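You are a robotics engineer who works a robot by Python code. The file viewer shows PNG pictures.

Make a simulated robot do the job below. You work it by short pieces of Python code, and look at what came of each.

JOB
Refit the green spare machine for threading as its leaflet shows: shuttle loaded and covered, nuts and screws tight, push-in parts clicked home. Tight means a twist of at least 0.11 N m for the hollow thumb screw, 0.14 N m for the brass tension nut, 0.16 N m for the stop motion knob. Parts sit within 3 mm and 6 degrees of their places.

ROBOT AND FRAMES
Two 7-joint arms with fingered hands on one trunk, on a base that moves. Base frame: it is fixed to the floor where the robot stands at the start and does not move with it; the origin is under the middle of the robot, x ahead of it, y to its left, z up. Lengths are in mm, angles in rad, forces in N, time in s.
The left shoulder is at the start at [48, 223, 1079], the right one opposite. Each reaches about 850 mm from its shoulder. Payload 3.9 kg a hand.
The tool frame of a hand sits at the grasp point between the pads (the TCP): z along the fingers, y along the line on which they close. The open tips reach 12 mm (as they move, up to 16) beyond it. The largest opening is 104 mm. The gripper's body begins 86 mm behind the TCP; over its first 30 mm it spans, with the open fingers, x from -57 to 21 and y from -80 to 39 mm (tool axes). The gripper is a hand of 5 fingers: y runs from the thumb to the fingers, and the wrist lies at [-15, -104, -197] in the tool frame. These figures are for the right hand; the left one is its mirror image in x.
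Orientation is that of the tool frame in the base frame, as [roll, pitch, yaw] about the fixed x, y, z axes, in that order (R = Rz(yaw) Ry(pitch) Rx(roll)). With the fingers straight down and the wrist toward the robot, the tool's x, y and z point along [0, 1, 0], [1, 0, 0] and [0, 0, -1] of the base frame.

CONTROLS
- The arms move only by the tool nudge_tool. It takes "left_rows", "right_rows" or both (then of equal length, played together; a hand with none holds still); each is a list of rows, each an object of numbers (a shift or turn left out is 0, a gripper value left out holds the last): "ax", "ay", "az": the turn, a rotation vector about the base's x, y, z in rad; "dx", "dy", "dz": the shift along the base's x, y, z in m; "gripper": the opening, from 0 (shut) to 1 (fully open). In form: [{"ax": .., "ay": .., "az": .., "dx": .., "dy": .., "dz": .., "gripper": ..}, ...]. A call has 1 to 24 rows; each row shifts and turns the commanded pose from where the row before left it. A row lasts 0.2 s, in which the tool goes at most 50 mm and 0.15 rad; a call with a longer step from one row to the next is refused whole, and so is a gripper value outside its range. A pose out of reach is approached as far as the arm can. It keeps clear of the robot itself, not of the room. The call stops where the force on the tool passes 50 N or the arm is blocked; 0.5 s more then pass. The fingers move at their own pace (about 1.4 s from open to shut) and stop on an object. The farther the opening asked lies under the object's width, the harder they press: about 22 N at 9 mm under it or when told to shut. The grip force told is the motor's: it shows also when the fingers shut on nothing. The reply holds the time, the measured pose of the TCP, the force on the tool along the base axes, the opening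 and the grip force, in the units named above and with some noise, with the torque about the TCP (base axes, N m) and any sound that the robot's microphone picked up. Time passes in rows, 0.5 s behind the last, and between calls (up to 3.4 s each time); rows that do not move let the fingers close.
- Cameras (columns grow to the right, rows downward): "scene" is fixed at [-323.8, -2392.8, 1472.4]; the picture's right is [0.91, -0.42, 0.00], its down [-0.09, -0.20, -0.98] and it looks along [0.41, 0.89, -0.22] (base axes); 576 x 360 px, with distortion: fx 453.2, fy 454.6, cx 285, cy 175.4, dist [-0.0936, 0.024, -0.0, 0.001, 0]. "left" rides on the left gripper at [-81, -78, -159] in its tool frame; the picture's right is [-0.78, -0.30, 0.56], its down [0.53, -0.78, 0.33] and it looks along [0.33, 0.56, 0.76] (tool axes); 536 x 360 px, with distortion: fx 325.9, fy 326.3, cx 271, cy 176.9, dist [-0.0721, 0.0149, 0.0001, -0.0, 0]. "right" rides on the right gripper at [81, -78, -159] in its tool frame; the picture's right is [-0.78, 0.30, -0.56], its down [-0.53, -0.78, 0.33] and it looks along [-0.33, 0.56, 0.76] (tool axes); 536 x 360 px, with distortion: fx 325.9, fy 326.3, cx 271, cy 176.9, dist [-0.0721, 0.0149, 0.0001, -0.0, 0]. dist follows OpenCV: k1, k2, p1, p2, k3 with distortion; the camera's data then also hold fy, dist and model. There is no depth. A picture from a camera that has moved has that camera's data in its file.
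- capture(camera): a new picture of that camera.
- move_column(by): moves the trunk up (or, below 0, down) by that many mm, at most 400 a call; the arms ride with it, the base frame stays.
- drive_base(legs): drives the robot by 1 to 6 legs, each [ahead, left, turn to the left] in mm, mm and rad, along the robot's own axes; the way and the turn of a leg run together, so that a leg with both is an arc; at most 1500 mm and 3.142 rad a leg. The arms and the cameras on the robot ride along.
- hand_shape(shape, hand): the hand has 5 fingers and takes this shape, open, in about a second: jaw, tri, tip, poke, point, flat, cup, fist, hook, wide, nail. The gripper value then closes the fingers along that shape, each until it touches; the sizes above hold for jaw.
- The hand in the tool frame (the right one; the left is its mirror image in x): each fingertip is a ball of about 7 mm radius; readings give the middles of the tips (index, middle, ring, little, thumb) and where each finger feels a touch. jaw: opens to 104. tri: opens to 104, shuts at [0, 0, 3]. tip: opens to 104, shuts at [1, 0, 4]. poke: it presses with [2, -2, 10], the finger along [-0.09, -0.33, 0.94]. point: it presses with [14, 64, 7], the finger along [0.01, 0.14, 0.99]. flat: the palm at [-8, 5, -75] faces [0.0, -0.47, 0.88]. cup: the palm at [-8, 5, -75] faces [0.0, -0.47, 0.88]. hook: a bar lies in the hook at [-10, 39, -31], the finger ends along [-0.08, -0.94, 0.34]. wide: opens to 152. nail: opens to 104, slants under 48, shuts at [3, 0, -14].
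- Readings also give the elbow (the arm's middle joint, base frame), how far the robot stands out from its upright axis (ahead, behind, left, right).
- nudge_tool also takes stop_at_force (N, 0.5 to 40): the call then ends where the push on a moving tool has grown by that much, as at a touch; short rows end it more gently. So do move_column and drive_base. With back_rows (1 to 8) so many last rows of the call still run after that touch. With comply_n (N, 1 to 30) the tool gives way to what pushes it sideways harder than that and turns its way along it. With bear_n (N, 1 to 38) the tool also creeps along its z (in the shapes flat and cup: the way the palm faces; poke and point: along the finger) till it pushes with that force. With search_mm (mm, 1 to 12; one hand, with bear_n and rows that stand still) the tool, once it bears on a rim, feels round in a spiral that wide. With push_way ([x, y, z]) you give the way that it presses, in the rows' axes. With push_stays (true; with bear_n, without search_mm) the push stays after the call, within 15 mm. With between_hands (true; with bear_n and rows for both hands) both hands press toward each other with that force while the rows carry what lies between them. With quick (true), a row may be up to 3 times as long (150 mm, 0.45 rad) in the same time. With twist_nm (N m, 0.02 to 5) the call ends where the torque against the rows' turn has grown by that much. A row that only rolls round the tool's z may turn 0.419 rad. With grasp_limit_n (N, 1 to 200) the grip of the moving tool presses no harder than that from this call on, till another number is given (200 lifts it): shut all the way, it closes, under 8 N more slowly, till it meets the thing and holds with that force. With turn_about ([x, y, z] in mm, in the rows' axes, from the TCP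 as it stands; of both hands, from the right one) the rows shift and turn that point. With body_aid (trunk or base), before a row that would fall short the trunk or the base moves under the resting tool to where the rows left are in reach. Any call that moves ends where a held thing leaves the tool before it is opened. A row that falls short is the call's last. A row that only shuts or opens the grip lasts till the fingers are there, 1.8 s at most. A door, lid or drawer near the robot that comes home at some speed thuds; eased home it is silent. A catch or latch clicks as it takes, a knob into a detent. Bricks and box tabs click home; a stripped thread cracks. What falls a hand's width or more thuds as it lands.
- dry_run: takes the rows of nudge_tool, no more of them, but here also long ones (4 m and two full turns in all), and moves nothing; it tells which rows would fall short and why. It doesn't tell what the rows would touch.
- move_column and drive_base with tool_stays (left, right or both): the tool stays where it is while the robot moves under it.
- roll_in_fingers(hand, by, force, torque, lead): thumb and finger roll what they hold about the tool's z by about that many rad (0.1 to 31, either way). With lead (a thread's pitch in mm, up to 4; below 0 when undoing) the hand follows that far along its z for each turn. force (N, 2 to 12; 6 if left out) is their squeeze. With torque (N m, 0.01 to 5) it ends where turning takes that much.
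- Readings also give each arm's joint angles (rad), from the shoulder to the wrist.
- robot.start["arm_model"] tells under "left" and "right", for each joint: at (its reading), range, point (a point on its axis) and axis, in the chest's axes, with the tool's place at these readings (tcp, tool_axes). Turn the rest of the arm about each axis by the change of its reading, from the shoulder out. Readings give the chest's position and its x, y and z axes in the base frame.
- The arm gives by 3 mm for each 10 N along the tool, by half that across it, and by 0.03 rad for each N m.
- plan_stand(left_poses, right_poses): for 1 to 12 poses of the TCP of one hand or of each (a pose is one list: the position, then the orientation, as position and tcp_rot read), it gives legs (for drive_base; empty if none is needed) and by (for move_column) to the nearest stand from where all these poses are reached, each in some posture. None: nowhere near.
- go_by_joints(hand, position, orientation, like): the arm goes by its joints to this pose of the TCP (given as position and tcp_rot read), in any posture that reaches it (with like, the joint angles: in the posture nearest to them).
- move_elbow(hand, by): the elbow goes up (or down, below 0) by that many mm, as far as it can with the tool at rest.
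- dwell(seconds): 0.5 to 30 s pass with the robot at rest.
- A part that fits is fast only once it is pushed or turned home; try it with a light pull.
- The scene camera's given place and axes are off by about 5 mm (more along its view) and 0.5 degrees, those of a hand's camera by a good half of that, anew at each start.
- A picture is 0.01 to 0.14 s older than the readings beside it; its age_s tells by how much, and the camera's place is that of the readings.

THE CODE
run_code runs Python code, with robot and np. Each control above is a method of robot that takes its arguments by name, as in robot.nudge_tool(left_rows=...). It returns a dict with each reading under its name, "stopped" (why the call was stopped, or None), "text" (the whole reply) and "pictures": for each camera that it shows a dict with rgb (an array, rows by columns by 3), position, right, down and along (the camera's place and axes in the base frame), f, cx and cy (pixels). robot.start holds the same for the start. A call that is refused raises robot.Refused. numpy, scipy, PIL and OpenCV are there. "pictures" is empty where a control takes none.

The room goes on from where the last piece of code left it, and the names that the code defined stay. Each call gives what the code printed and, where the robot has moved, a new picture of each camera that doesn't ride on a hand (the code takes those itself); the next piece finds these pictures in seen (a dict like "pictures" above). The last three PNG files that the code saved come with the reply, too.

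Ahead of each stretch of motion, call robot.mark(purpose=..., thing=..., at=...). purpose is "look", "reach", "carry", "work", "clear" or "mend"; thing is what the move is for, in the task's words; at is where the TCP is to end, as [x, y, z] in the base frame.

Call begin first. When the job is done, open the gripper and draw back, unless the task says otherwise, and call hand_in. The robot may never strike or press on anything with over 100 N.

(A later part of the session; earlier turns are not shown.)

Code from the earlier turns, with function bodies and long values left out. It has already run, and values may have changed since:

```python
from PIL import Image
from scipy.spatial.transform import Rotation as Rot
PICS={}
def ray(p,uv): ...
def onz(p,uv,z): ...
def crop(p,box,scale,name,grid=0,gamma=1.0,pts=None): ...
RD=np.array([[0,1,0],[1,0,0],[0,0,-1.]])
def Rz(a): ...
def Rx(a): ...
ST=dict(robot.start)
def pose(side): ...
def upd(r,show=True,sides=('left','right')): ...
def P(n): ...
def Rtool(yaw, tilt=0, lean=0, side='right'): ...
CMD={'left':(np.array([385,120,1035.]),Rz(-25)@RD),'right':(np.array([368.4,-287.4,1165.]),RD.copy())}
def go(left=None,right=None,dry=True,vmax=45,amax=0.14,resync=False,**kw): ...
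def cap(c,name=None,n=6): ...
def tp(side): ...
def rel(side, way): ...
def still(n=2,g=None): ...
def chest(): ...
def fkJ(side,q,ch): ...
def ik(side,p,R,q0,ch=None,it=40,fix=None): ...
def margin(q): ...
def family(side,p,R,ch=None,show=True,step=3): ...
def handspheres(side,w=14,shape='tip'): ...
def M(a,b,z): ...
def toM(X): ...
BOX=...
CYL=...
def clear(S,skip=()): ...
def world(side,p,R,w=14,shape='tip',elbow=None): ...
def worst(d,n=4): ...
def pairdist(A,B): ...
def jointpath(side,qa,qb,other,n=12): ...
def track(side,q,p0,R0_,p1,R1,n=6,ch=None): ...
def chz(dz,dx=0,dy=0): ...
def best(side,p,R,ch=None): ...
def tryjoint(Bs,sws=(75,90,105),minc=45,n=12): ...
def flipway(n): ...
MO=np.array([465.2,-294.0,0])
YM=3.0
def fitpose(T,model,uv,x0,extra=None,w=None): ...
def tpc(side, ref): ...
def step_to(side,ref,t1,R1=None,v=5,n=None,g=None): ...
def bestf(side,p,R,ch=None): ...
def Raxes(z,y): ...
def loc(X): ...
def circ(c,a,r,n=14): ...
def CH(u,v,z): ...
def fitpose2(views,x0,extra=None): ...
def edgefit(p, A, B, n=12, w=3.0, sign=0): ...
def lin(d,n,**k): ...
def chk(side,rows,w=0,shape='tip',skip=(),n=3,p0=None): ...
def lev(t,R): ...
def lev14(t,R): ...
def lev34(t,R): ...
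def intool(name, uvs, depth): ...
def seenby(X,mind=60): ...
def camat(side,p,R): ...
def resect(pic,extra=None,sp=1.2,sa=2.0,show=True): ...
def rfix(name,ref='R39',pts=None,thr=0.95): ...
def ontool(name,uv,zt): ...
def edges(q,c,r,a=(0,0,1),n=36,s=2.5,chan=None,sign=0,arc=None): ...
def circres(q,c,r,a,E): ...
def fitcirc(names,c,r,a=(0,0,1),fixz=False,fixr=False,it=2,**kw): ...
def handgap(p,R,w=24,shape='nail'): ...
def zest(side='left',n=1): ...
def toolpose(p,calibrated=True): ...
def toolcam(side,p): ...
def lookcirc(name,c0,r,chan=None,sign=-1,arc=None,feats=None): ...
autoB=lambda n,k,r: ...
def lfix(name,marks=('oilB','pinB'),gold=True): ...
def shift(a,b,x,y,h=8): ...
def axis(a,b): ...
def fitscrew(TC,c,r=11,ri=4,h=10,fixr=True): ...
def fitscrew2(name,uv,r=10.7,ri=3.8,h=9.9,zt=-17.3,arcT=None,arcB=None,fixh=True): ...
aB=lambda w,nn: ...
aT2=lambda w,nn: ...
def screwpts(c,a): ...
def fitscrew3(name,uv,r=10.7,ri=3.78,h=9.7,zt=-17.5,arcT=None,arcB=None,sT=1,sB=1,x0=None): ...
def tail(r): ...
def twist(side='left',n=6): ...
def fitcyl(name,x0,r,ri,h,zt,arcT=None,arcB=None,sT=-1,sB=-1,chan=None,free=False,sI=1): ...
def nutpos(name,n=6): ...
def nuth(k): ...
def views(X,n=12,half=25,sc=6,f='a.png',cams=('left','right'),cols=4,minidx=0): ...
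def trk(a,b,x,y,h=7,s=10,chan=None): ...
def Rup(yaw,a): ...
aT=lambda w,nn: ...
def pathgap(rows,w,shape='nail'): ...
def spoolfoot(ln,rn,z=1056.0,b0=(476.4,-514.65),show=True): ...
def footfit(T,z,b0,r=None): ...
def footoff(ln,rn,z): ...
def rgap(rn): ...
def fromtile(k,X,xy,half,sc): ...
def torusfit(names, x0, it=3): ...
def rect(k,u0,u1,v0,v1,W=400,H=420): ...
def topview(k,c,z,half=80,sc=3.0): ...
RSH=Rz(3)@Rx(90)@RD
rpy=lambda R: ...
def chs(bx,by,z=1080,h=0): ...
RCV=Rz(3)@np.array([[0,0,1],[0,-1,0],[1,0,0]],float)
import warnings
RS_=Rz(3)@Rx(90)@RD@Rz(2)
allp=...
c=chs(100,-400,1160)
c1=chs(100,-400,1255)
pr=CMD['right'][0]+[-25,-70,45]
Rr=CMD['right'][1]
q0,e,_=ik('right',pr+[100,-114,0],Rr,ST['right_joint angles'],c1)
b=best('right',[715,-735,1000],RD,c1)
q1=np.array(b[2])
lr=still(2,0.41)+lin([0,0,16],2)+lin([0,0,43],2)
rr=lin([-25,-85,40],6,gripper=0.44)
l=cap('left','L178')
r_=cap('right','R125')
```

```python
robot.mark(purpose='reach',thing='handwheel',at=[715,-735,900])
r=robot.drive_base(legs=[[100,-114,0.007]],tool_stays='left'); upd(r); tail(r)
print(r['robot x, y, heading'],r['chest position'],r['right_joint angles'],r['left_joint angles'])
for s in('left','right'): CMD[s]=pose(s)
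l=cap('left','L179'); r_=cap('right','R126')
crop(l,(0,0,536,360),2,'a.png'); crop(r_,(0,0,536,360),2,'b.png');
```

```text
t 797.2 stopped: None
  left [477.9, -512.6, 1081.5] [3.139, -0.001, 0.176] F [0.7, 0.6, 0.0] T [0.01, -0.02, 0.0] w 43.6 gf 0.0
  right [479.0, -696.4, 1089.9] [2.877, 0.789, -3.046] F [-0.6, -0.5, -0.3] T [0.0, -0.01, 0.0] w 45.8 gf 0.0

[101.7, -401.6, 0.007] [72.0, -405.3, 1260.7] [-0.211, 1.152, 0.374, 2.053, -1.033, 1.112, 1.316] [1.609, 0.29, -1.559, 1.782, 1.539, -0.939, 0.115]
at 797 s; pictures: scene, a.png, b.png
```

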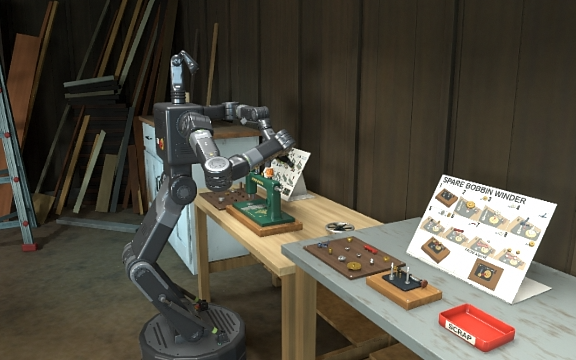

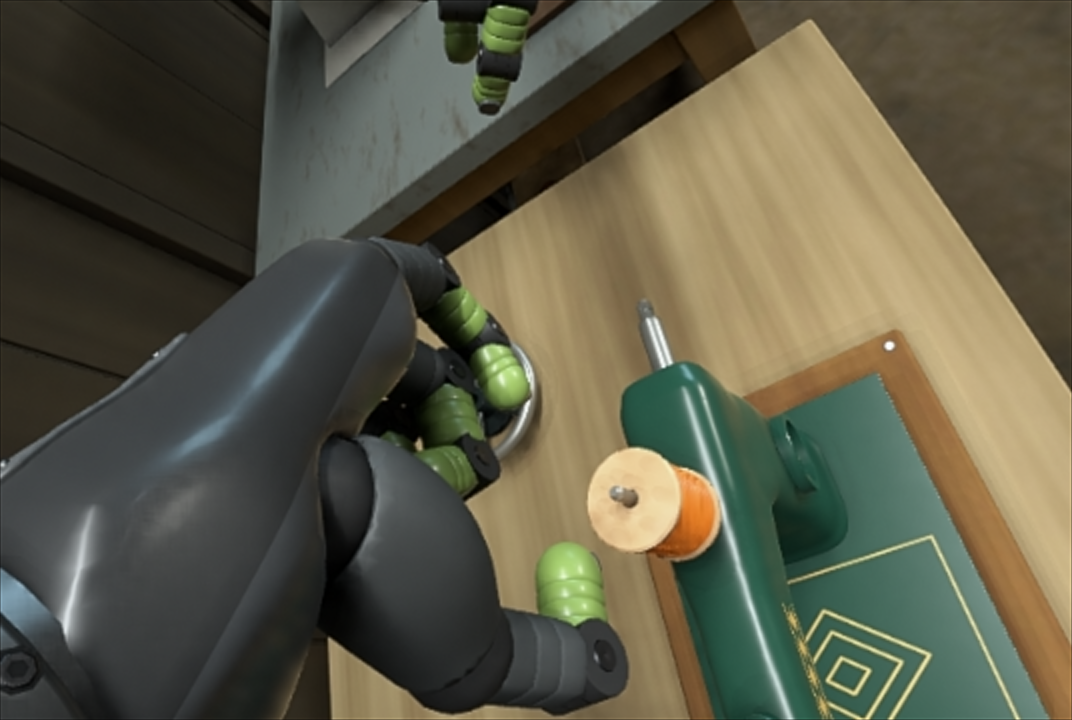

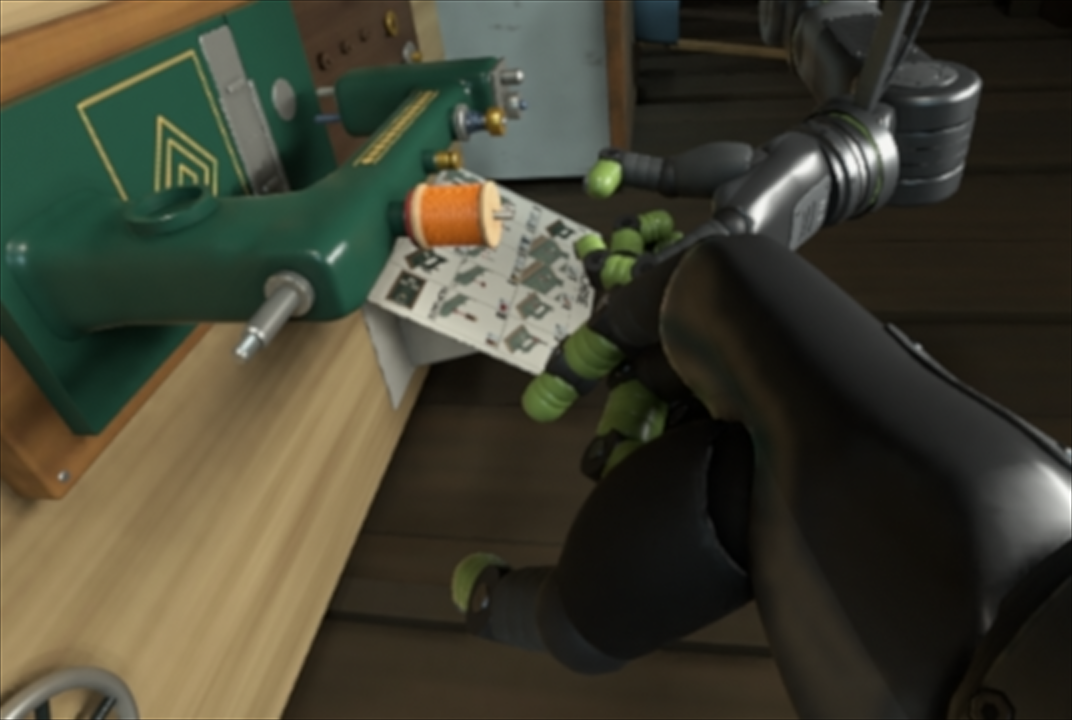

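```python
RW=Rtool(-1)
b=best('right',[722,-732,960],RW); print(b)
fam=family('right',[722,-732,960],RW,show=False); q1=[x for x in fam if x[0]==60][0][1]; print(q1.round(2))
q0=np.array(ST['right_joint angles'])
for t in np.linspace(0,1,8):
    q=q0+(q1-q0)*t; p,R,_,Pp=fkJ('right',q,chest()); S_=world('right',p,R,46,'tip',Pp[3]); d=clear(S_); k=min(d,key=d.get)
    SL=world('left',*CMD['left'],44,'nail'); g=(np.linalg.norm(S_[:,None,:3]-SL[None,:,:3],axis=2)-S_[:,None,3]-SL[None,:,3]).min()
    print(round(t,1),p.round(),k,round(d[k]),'gapL',round(g)); assert g>30 and d[k]>50
robot.mark(purpose='reach',thing='handwheel',at=[722,-732,860])
r=robot.go_by_joints(hand='right',position=[722,-732,960],orientation=rpy(RW),like=q1.tolist()); upd(r); tail(r); print(r['right_joint angles'])
if not r['stopped']:
    r=robot.move_column(by=-100,tool_stays='left'); upd(r); tail(r); print(r['right_joint angles'],r['chest position'])
for s in('left','right'): CMD[s]=pose(s)
l=cap('left','L180'); r_=cap('right','R127')
crop(l,(0,0,536,360),2,'a.png'); crop(r_,(0,0,536,360),2,'b.png');
```

```text
(90, 1.07, [1.33, 0.84, -1.5, 1.28, 1.08, -0.86, 0.62])
[ 0.94  0.72 -0.79  1.28  0.79 -1.12  0.39]
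0.0 [ 478. -695. 1093.] shaft 120 gapL 70
0.1 [ 548. -690. 1152.] spool 181 gapL 90
0.3 [ 619. -724. 1188.] shaft 177 gapL 165
0.4 [ 684. -770. 1182.] shaft 163 gapL 137
0.6 [ 735. -800. 1135.] shaft 162 gapL 127
0.7 [ 762. -800. 1066.] shaft 169 gapL 130
0.9 [ 757. -772. 1000.] pillar 170 gapL 133
1.0 [ 722. -732.  960.] shaft 171 gapL 119
t 800.8 stopped: None
  left [478.3, -512.8, 1081.3] [3.139, -0.001, 0.176] F [0.0, -0.3, -0.5] T [0.01, -0.01, 0.0] w 43.6 gf 0.1
  right [722.6, -731.0, 958.9] [-3.136, 0.0, 1.556] F [-0.1, -0.3, -0.6] T [-0.02, -0.03, 0.03] w 45.9 gf 0.1

[0.93, 0.712, -0.77, 1.292, 0.782, -1.138, 0.393]
t 803.1 stopped: None
  left [479.5, -512.7, 1082.7] [3.139, -0.001, 0.176] F [-0.3, -0.1, 0.1] T [0.03, -0.01, 0.04] w 43.6 gf 0.2
  right [722.1, -731.5, 860.2] [-3.138, 0.0, 1.556] F [-0.5, -0.3, -1.1] T [0.0, 0.02, 0.04] w 45.9 gf 0.0

[0.833, 0.625, -0.482, 1.372, 0.637, -1.267, 0.29] [87.3, -404.9, 1160.7]
at 803 s; pictures: scene, a.png, b.png
```

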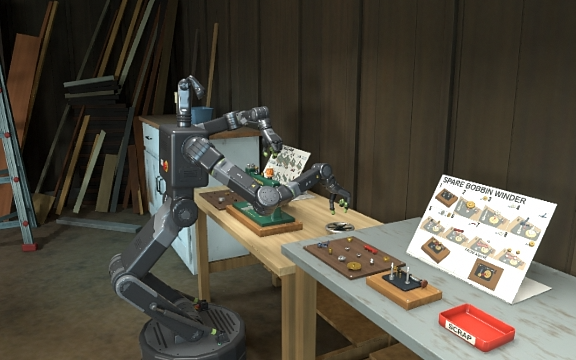

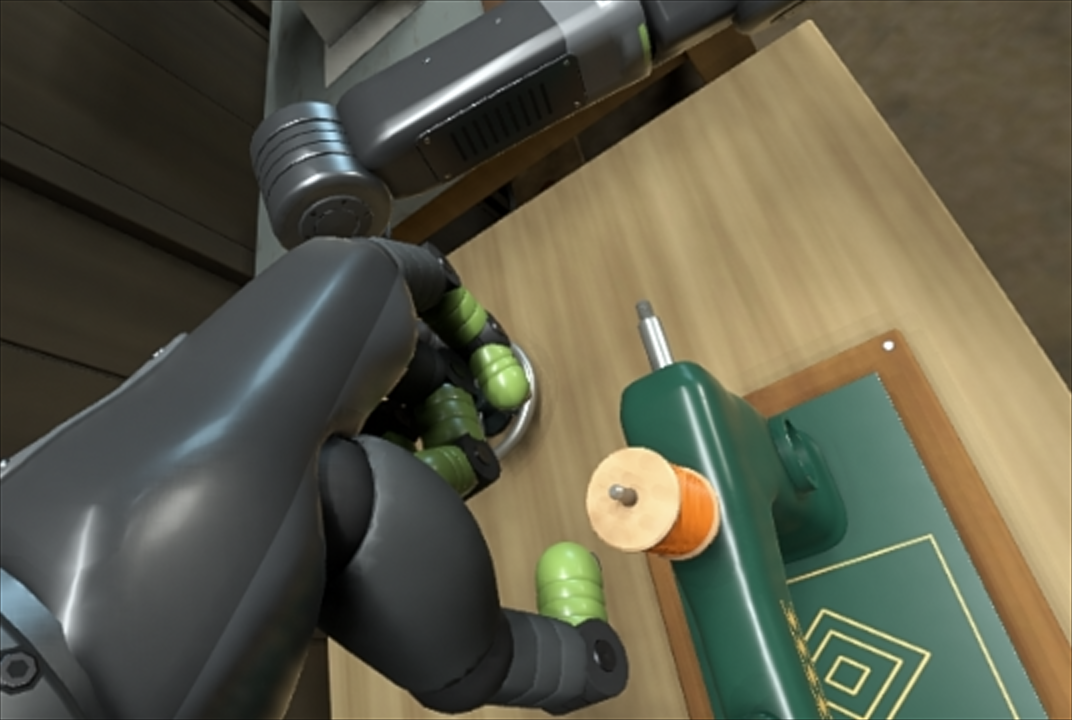

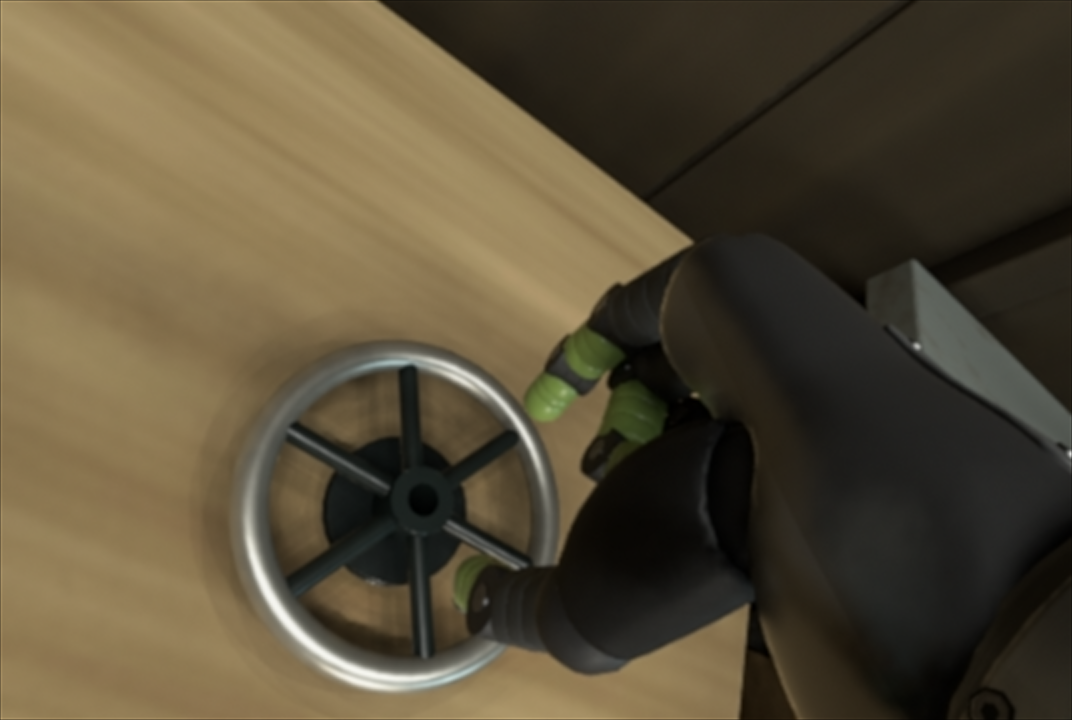

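```python
crop(PICS['R127'],(150,195,260,305),9,'a.png',grid=10,gamma=0.5);
crop(PICS['R127'],(105,160,295,355),5,'b.png',grid=20,gamma=0.7);
```

```text
at 803 s; pictures: a.png, b.png
```

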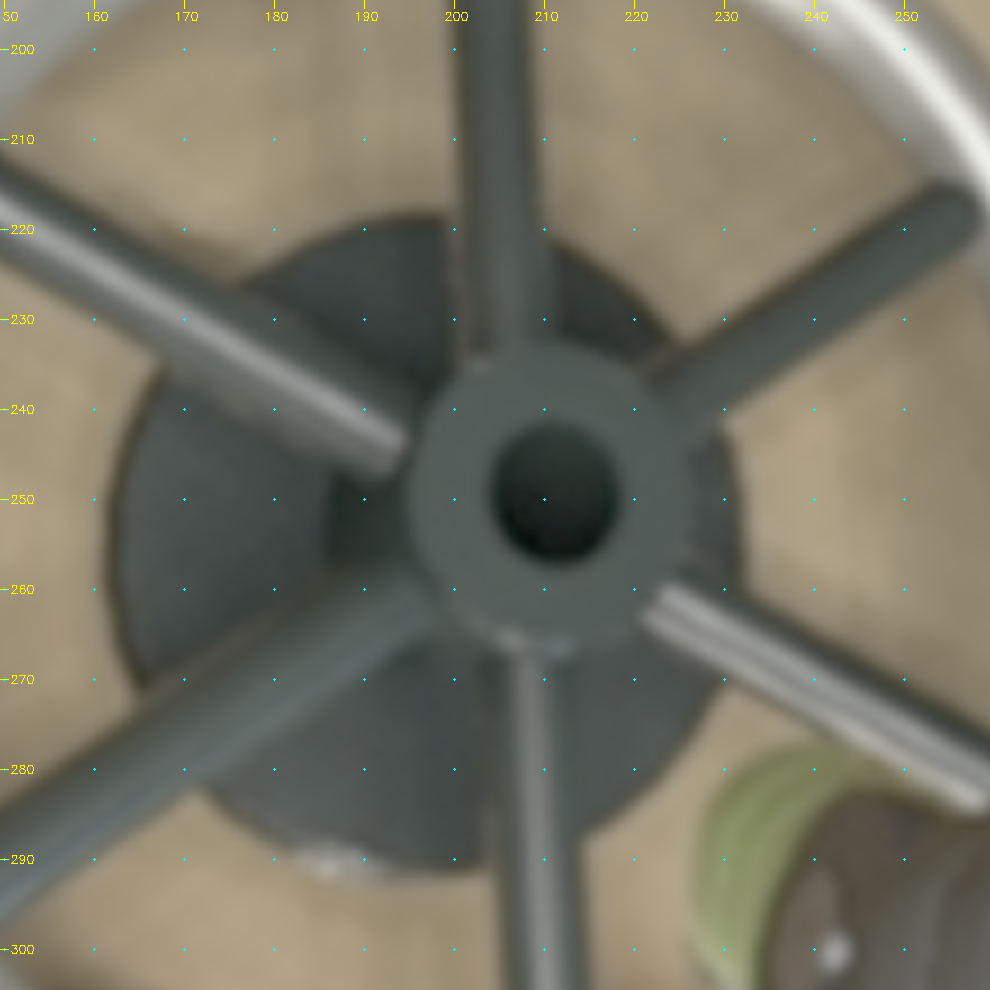

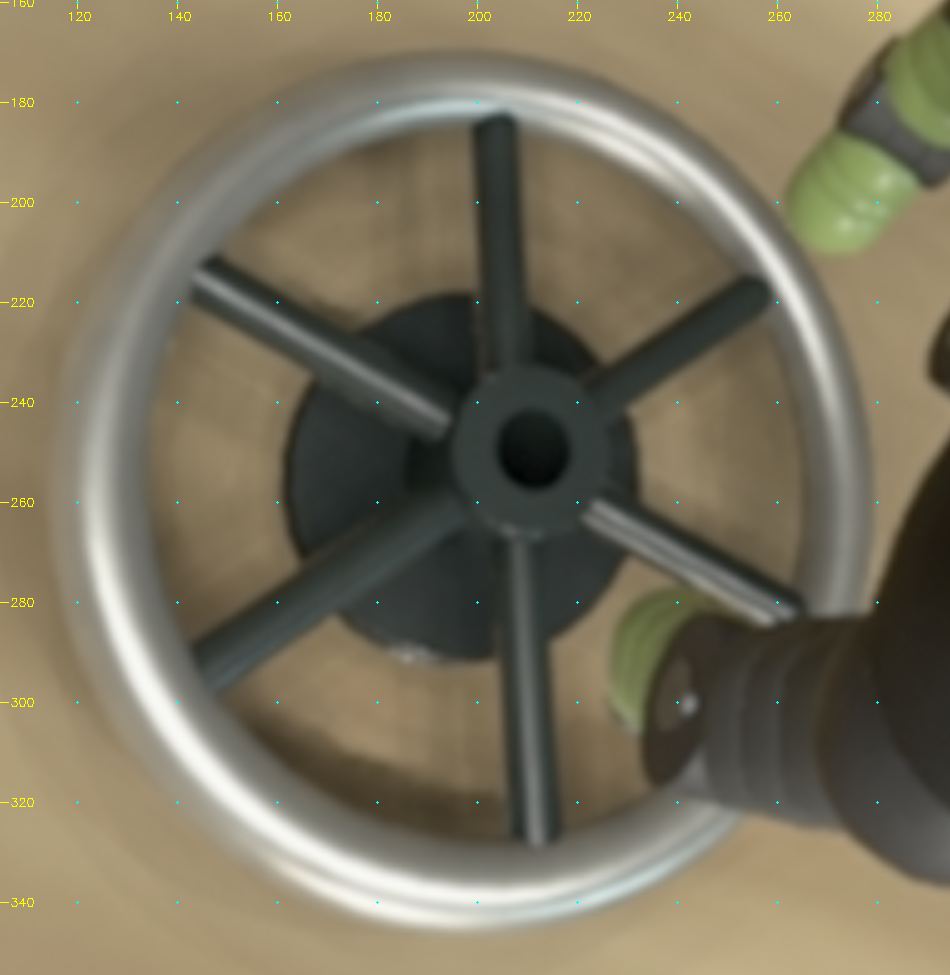

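```python
ZS=30
tw=torusfit(['R127','L149','L132','L141'],[726,-731,786,60.5,6])
tw1=torusfit(['R127'],tw)
T=P('R127')
def onaxis(T,uv,c):
    d=ray(T,uv)[0]; o=T['position']; t=((np.array(c[:2])-o[:2])@d[:2])/(d[:2]@d[:2]); return o+t*d
ZS=0.01; tw=torusfit(['R127'],[*tw[:2],tw[2],*tw[3:]]); ZS=30
print('hub top',onaxis(T,(211.2,249.3),tw).round(2))
zh=onaxis(T,(211.2,249.3),tw)[2]
bore=fitcirc(['R127'],[tw[0],tw[1],zh],5.5,fixz=True,s=2,sign=1)
def rad(pts,z): X=onz(T,np.array(pts,float),z); return np.hypot(X[:,0]-tw[0],X[:,1]-tw[1]).round(2)
print('hub r',rad([(195.2,249),(210,232.3),(227,252),(211,267)],zh))
for z in (770,772,774,776,778): print(z,'hub base',rad([(186,252)],z),'pulley',rad([(196,218.3),(220,227.5),(232.3,255),(222,281),(196,292),(177,287),(162.5,255),(180,224)],z))
sp=[((203.5,188),(205.3,228)),((250,220.5),(230,234.5)),((257,279.5),(232,266.3)),((211.5,325),(209,275)),((150,291),(178,273)),((150,217.5),(180,235.5))]
for z in (tw[2]-2,tw[2],tw[2]+2):
    o=[]
    for a,b in sp:
        A_=onz(T,np.array([a,b],float),z)[:,:2]; d=A_[0]-A_[1]; d/=np.linalg.norm(d); o.append((round(float(np.degrees(np.arctan2(d[1],d[0]))),1),round(float(np.cross(d,A_[1]-tw[:2])),1)))
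    print(round(z,1),o)
print(tp('right'))
```

```text
torus [ 726.67 -731.74  784.91   60.45    5.92] n [15, 47, 56, 52] rms 0.46
torus [ 727.29 -730.18  784.91   60.79    5.66] n [22] rms 0.24
torus [ 727.29 -730.18  784.91   60.79    5.66] n [22] rms 0.24
hub top [ 727.45 -730.01  792.3 ]
circle [ 727.42 -730.07  792.3     6.03] rms px 0.07 {'R127': 36}
hub r [12.76 13.12 13.16 12.8 ]
770 hub base [11.69] pulley [29.39 29.27 29.33 28.72 29.35 31.02 30.13 28.92]
772 hub base [12.38] pulley [28.95 28.29 28.29 28.19 29.52 31.51 30.72 28.93]
774 hub base [13.09] pulley [28.54 27.31 27.24 27.69 29.71 32.01 31.32 28.96]
776 hub base [13.8] pulley [28.16 26.34 26.2  27.21 29.93 32.51 31.92 29.03]
778 hub base [14.52] pulley [27.81 25.38 25.16 26.75 30.16 33.02 32.52 29.11]
782.9 [(27.6, -0.1), (-31.3, 0.3), (-90.3, -0.8), (-152.7, 1.3), (146.4, 2.1), (87.3, -0.3)]
784.9 [(27.6, 0.8), (-31.3, 0.5), (-90.3, -1.4), (-152.7, 0.4), (146.4, 1.9), (87.3, 0.4)]
786.9 [(27.6, 1.6), (-31.3, 0.7), (-90.3, -2.1), (-152.7, -0.4), (146.4, 1.7), (87.3, 1.1)]
(array([ 722.19, -732.31,  860.75]), array([[ 0.02,  1.  , -0.  ],
       [ 1.  , -0.02,  0.  ],
       [ 0.  , -0.  , -1.  ]]))
at 803 s; pictures: none, as the robot has not moved
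```

```python
WH=np.array([727.4,-730.1,785.]); RW=Rtool(-2.2)
robot.mark(purpose='reach',thing='handwheel',at=[727.4,-730.1,785.3])
r=go(right=rel('right',[([727.4,-730.1,810],RW,None,20)]))
t,R=tp('right'); print(t)
r_=cap('right','R128')
bore=fitcirc(['R128'],[727.4,-730.1,792.3],6.1,fixz=True,s=2,sign=1)
print('bore in tool frame',R.T@(bore[:3]-t))
crop(r_,(130,120,400,360),3.6,'a.png',gamma=0.7);
```

```text
t 804.1 stopped: None
  right [725.1, -728.7, 807.7] [-3.139, 0.002, 1.53] F [0.0, -0.2, 0.2] T [-0.02, 0.01, 0.0] w 45.9 gf 0.0
   tips [-0.1, 29.8, 3.5] [0.2, -30.1, 3.1] elbow [325.5, -798.1, 961.9] q [0.771, 0.585, -0.497, 1.295, 0.578, -1.15, 0.307] err [-2.21  0.59 -1.75]
[ 724.19 -730.37  808.85]
circle [ 726.75 -731.72  792.3     6.22] rms px 0.10 {'R128': 36}
bore in tool frame [-1.23  2.64 16.55]
at 804 s; pictures: scene, a.png
```

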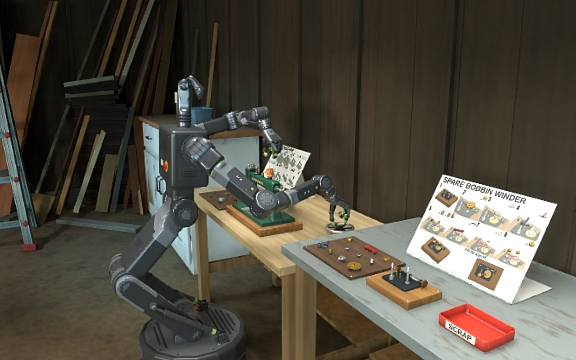

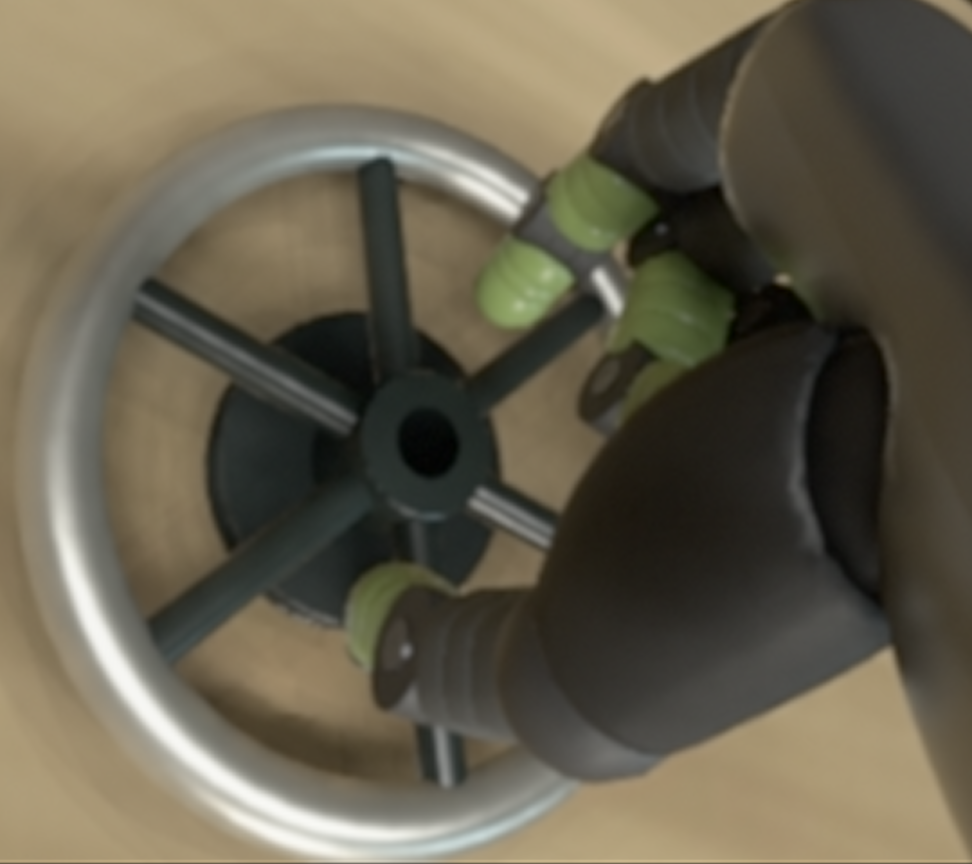

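```python
r=go(right=lin([2.4,-0.8,-8],2)+lin([0,0,-16.5],5),stop_at_force=3)
t,R=tp('right'); print(t)
r_=cap('right','R129')
bore=fitcirc(['R129'],[727.4,-731,792.3],6.1,fixz=True,s=2,sign=1)
print('bore in tool frame',R.T@(bore[:3]-t))
crop(r_,(160,110,400,330),4,'a.png',gamma=0.7);
```

```text
t 805.8 stopped: None
  right [729.1, -730.5, 784.3] [3.141, -0.002, 1.529] F [0.1, 0.5, -0.9] T [0.01, 0.0, 0.0] w 45.9 gf 0.1
   tips [-0.1, 29.8, 3.5] [0.2, -30.1, 3.1] elbow [324.7, -791.9, 956.5] q [0.761, 0.562, -0.504, 1.227, 0.565, -1.086, 0.288] err [-0.61 -0.41 -0.65]
[ 728.87 -730.8   783.91]
circle [ 726.23 -729.34  792.3     6.23] rms px 0.12 {'R129': 20}
bore in tool frame [ 1.33 -2.72 -8.39]
at 806 s; pictures: scene, a.png
```

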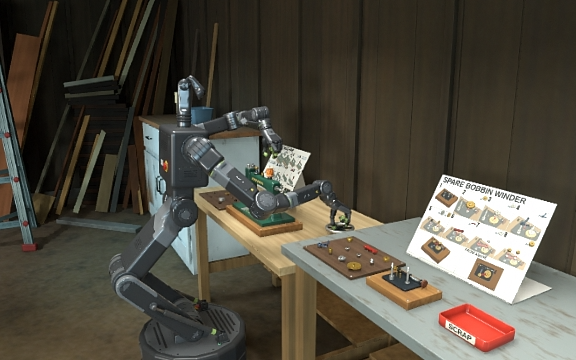

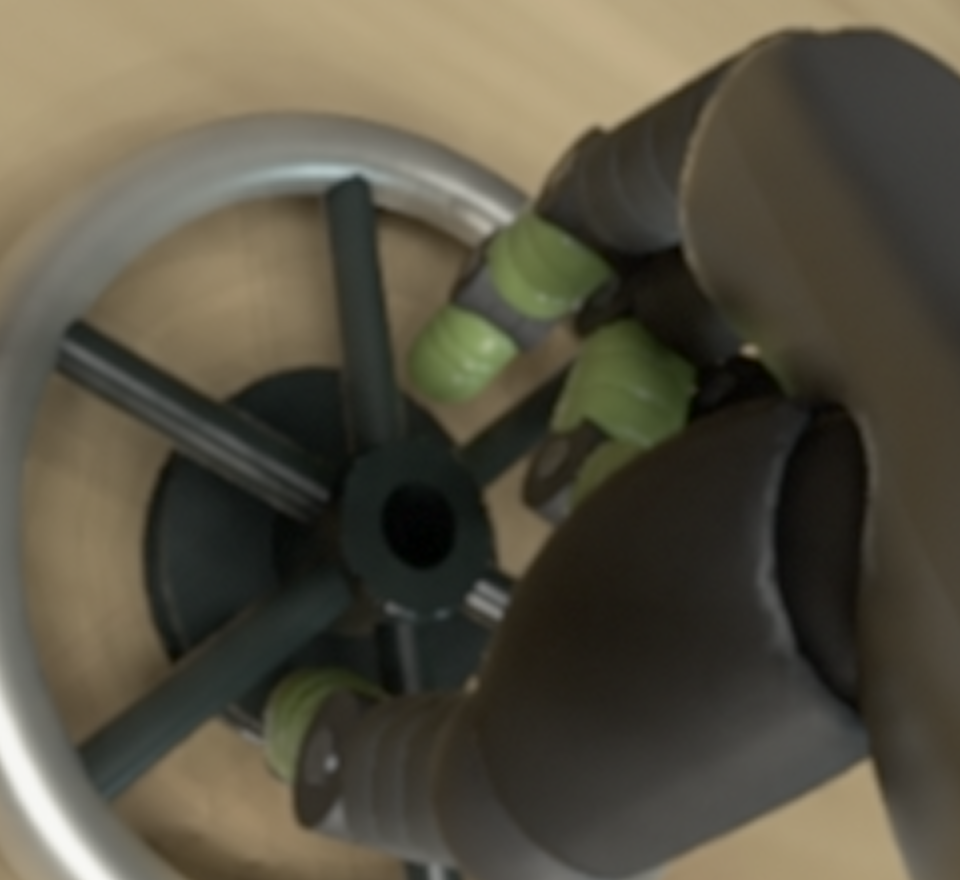

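```python
r=go(right=lin([-2.4,1.2,0.8],1)+still(1)+still(3,0.0))
t,R=tp('right'); print(t, r['right_fingertips'])
r_=cap('right','R130')
bore=fitcirc(['R130'],[727,-730,792.3],6.1,fixz=True,s=2,sign=1)
print('bore in tool frame',R.T@(bore[:3]-t))
crop(r_,(160,110,400,330),4,'a.png',gamma=0.7);
```

```text
t 808.8 stopped: None
  right [727.3, -729.6, 784.7] [-3.141, 0.0, 1.53] F [0.8, 0.2, 0.0] T [-0.02, -0.02, -0.03] w 21.8 gf 10.2
   tips [-0.4, 17.6, 4.0] [-0.1, -18.8, 3.3] elbow [323.9, -793.8, 955.2] q [0.754, 0.567, -0.503, 1.244, 0.565, -1.093, 0.295] err [-0.01 -0.71 -1.05]
   > left_mean force: [0.01, 0.09, 0.02]
   > right_mean force: [-0.1, -0.43, 0.0]
   > right_touch: [[-0.6, 15.0, 4.4], -, -, -, [1.2, -16.1, 2.9]]
[ 727.32 -729.97  786.42] [[-0.4, 17.6, 4.0], [-9.0, -3.4, -58.4], [-25.6, -6.3, -63.4], [-35.7, -6.4, -69.7], [-0.1, -18.8, 3.3]]
circle [ 728.14 -730.    792.3     6.32] rms px 0.14 {'R130': 29}
bore in tool frame [ 0.    0.82 -5.88]
at 809 s; pictures: scene, a.png
```

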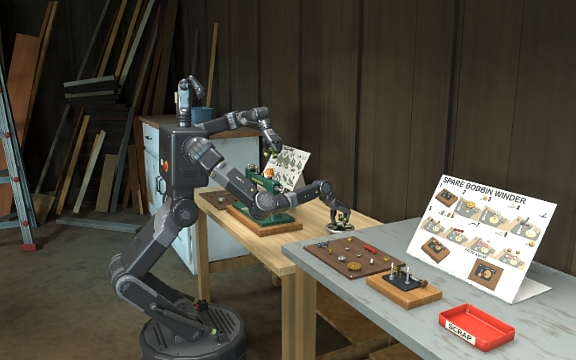

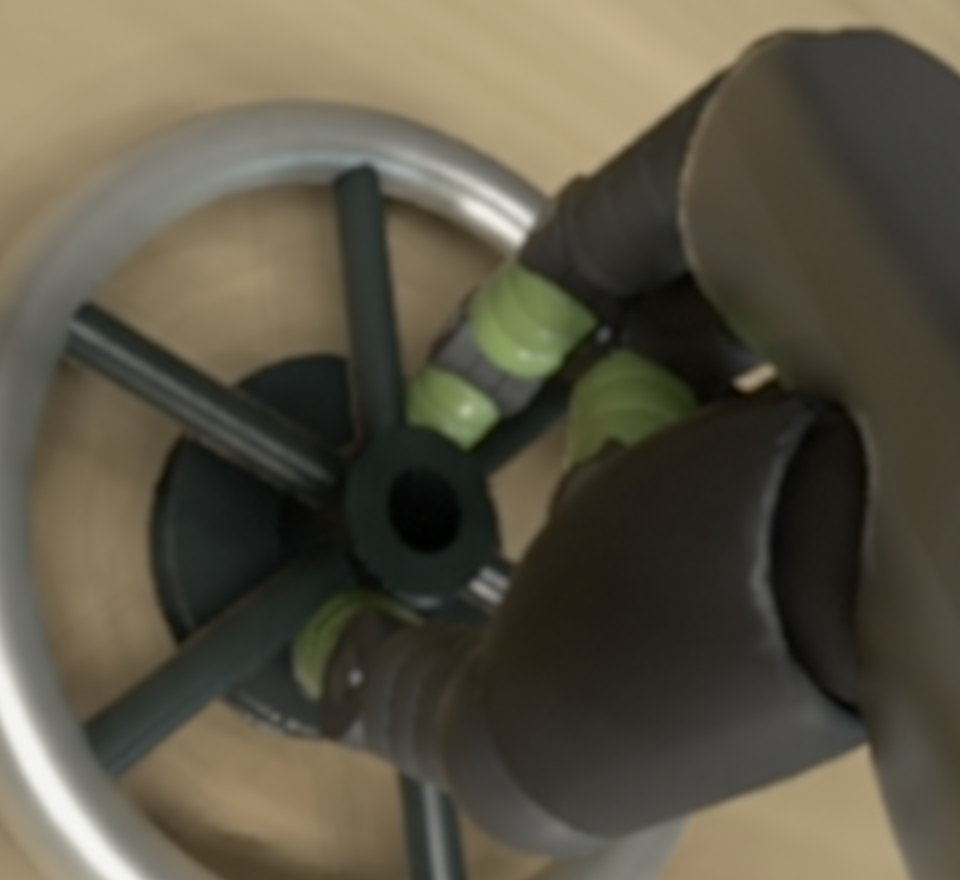

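```python
robot.mark(purpose='carry',thing='handwheel',at=[484,-700,961.6])
r=go(right=lin([0,0,9],3)+still(3))
t,R=tp('right'); print(t, r['right_fingertips'])
r_=cap('right','R131')
bore=fitcirc(['R131'],t+R@[0,0,-7.5],6.2,fixz=True,s=3,sign=1)
print('bore in tool frame',R.T@(bore[:3]-t))
crop(r_,(160,110,400,330),4,'a.png',gamma=0.7);
```

```text
t 810.2 stopped: None
  right [729.0, -730.7, 794.9] [3.141, 0.0, 1.53] F [0.4, -0.2, -6.0] T [0.0, -0.03, 0.0] w 18.8 gf 22.0
   tips [-0.1, 17.2, 4.0] [-0.2, -17.7, 2.3] elbow [324.0, -794.6, 957.0] q [0.763, 0.576, -0.497, 1.265, 0.571, -1.119, 0.297] err [ 1.69 -1.81  0.15]
   > left_mean force: [0.18, 0.32, 0.33]
   > right_mean force: [-0.19, 0.18, -5.3]
   > right_touch: [[0.0, 14.0, 3.9], -, -, -, [-0.3, -16.5, 3.2]]
[ 726.76 -730.87  796.23] [[-0.1, 17.2, 4.0], [-9.0, -2.1, -58.8], [-25.1, -5.4, -65.9], [-37.1, -4.8, -69.7], [-0.2, -17.7, 2.3]]
circle [ 726.19 -729.69  803.73    6.26] rms px 0.11 {'R131': 30}
bore in tool frame [ 1.16 -0.61 -7.5 ]
at 810 s; pictures: scene, a.png
```

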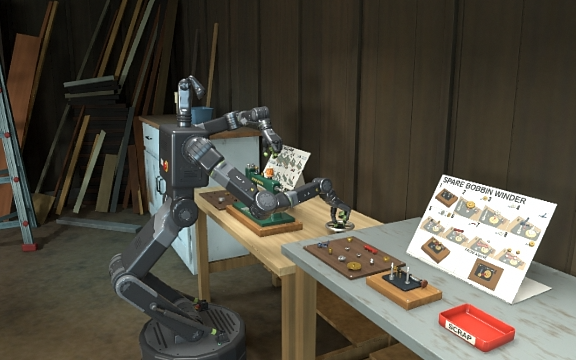

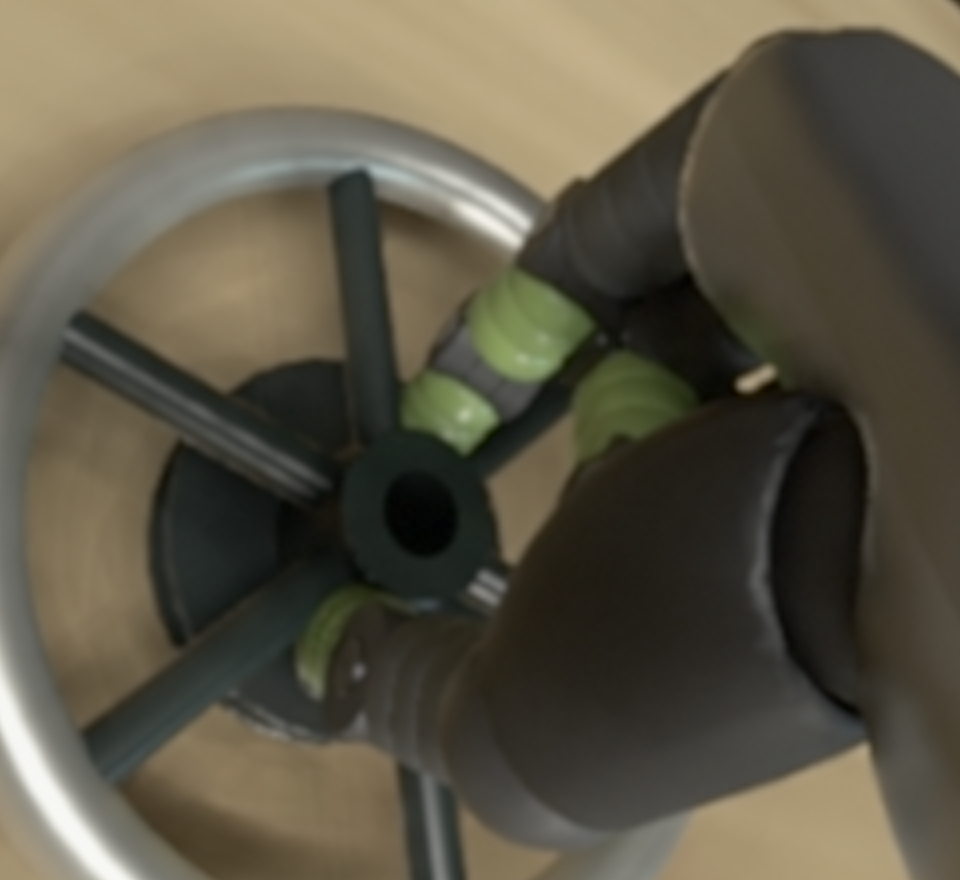

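```python
def smooth(side,pts,Rs,n,g=None,ease=True):
    # pts: via points after the start; Rs: final R (or list per point); rows along a spline with eased speed
    from scipy.interpolate import CubicSpline
    from scipy.spatial.transform import Slerp
    p0,R0_=CMD[side]; Pn=np.vstack([p0]+[np.array(p,float) for p in pts]); s=np.r_[0,np.cumsum(np.linalg.norm(np.diff(Pn,axis=0),axis=1)+1e-3)]; s/=s[-1]
    cs=CubicSpline(s,Pn,bc_type='natural')
    sl=Slerp(s,Rot.from_matrix([R0_]+list(Rs))) if isinstance(Rs,list) else Slerp([0,1],Rot.from_matrix([R0_,Rs]))
    v=np.minimum(1,np.minimum(np.arange(1,n+1),np.arange(n,0,-1))/3.) if ease else np.ones(n); u=np.r_[0,np.cumsum(v)]/v.sum(); u[-1]=1
    Q_=cs(u); Rq=sl(u); rows=[]
    for i in range(n):
        d=(Q_[i+1]-Q_[i])/1000; rv=(Rq[i+1]*Rq[i].inv()).as_rotvec()
        rw=dict(dx=d[0],dy=d[1],dz=d[2],ax=rv[0],ay=rv[1],az=rv[2]); rw={k:float(x) for k,x in rw.items()}
        if g is not None: rw['gripper']=float(g)
        rows.append(rw)
    return rows
vmv=Rz(3)@np.array([0,1,0.]); umv=Rz(3)@np.array([1,0,0.]); TIP=np.array([480.7,-634.6,961.6])
pre=TIP-vmv*(30+19.7)
rows=smooth('right',[[712,-727,845],[600,-708,930],pre],RSH,22)
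print(max(np.linalg.norm([r['dx'],r['dy'],r['dz']]) for r in rows),max(np.linalg.norm([r['ax'],r['ay'],r['az']]) for r in rows))
pp,RR=CMD['right']; pp=pp.copy(); m=[]
for rw in rows:
    pp=pp+np.array([rw['dx'],rw['dy'],rw['dz']])*1000; RR=Rot.from_rotvec([rw['ax'],rw['ay'],rw['az']]).as_matrix()@RR
    Wl=np.vstack([np.c_[circ(np.zeros(3),[0,0,1],60.5,24)@RR.T+pp,np.full(24,6)],np.c_[circ(np.array([0,0,16.]),[0,0,1],26,12)@RR.T+pp,np.full(12,4)]]); d=clear(Wl); k=min(d,key=d.get); m.append((k,round(d[k])))
print(m)
if chk('right',rows,20,'tip'):
    r=go(right=rows+still(2))
    l=cap('left','L181'); r_=cap('right','R132')
    crop(l,(0,0,536,360),2,'a.png'); crop(r_,(0,0,536,360),2,'b.png');
```

```text
0.01681166955828553 0.0786427064469614
[('table', 8), ('table', 18), ('table', 31), ('table', 44), ('table', 56), ('table', 67), ('table', 74), ('table', 81), ('table', 86), ('table', 91), ('table', 96), ('shaft', 87), ('shaft', 74), ('shaft', 63), ('shaft', 54), ('shaft', 47), ('shaft', 45), ('shaft', 36), ('shaft', 31), ('shaft', 28), ('shaft', 28), ('shaft', 28)]
22 rows; least clearance [('table', (17, 1)), ('shaft', (34, 22)), ('arm', (79, 22)), ('pillar', (79, 22)), ('wood', (127, 1))]
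every row is in reach
t 815.7 stopped: None
  right [481.9, -686.1, 961.3] [-1.444, -1.563, -0.083] F [-0.6, 0.5, -5.7] T [-0.08, 0.01, 0.0] w 17.5 gf 22.1
   tips [-0.1, 17.2, 4.0] [0.5, -17.4, 3.1] elbow [111.6, -786.0, 872.7] q [-0.077, 0.482, 0.489, 1.805, 1.984, -1.295, 0.326] err [-1.4  -1.87 -0.3 ]
   > left_mean force: [-0.22, 0.12, 0.0]
   > right_mean force: [0.1, 0.14, -5.44]
   > right_touch: [[-0.1, 13.6, 4.6], -, -, -, [1.1, -13.7, 3.4]]
at 816 s; pictures: scene, a.png, b.png
```

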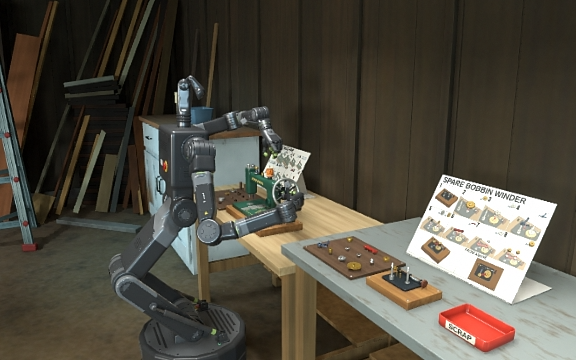

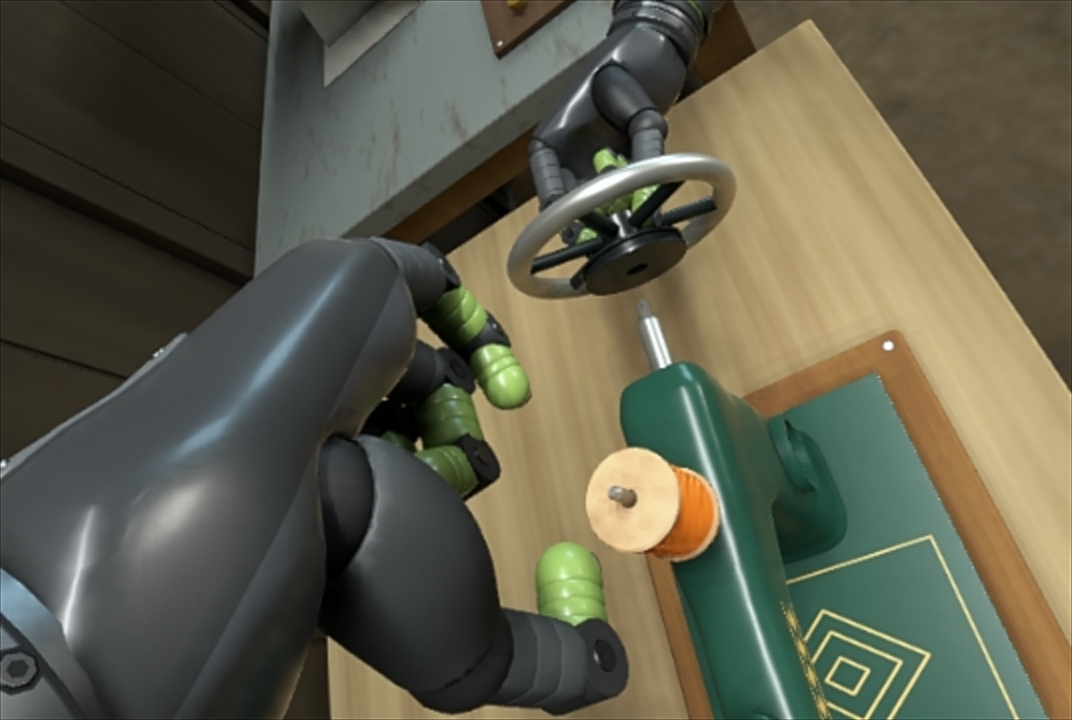

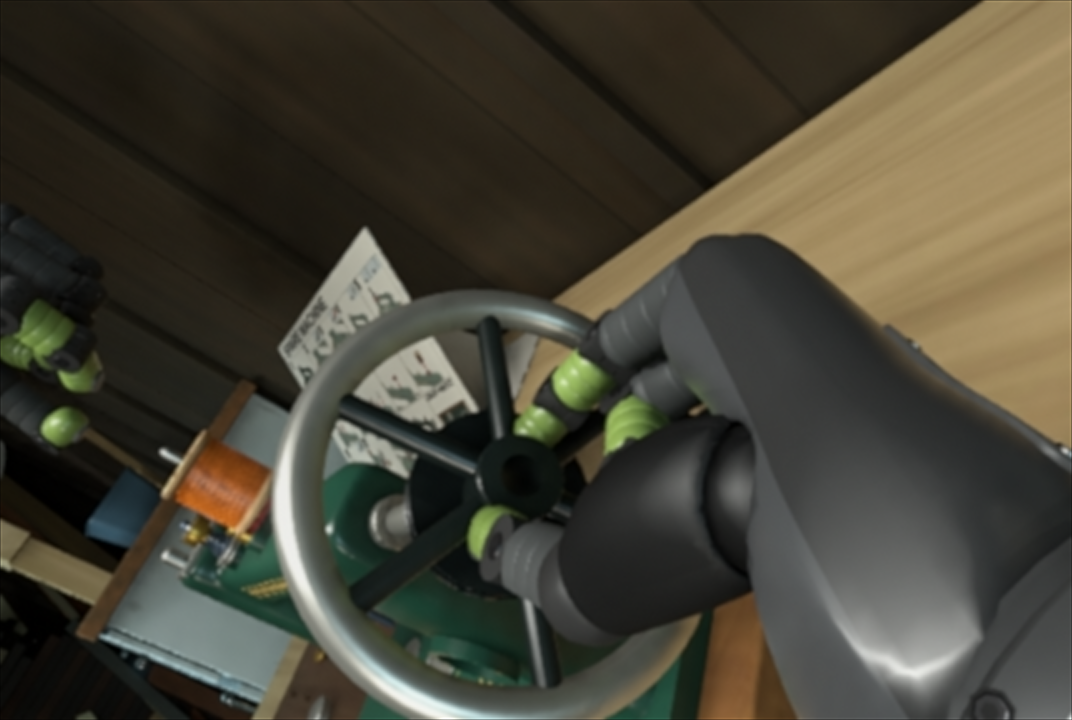

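```python
crop(PICS['L181'],(245,65,380,200),7,'a.png',grid=10,gamma=0.6)
crop(PICS['R132'],(150,200,300,320),7,'b.png',grid=10,gamma=0.55)
A=crop(PICS['R126'],(105,125,170,190),8,None,grid=10); B=crop(PICS['R125'],(90,295,155,360),8,None,grid=10); C_=crop(PICS['L180'],(295,135,360,200),8,None,grid=10); D_=crop(PICS['L177'],(265,112,330,177),8,None,grid=10)
Image.fromarray(np.vstack([np.hstack([A,B]),np.hstack([C_,D_])])).save('c.png')
```

```text
at 816 s; pictures: a.png, b.png, c.png
```

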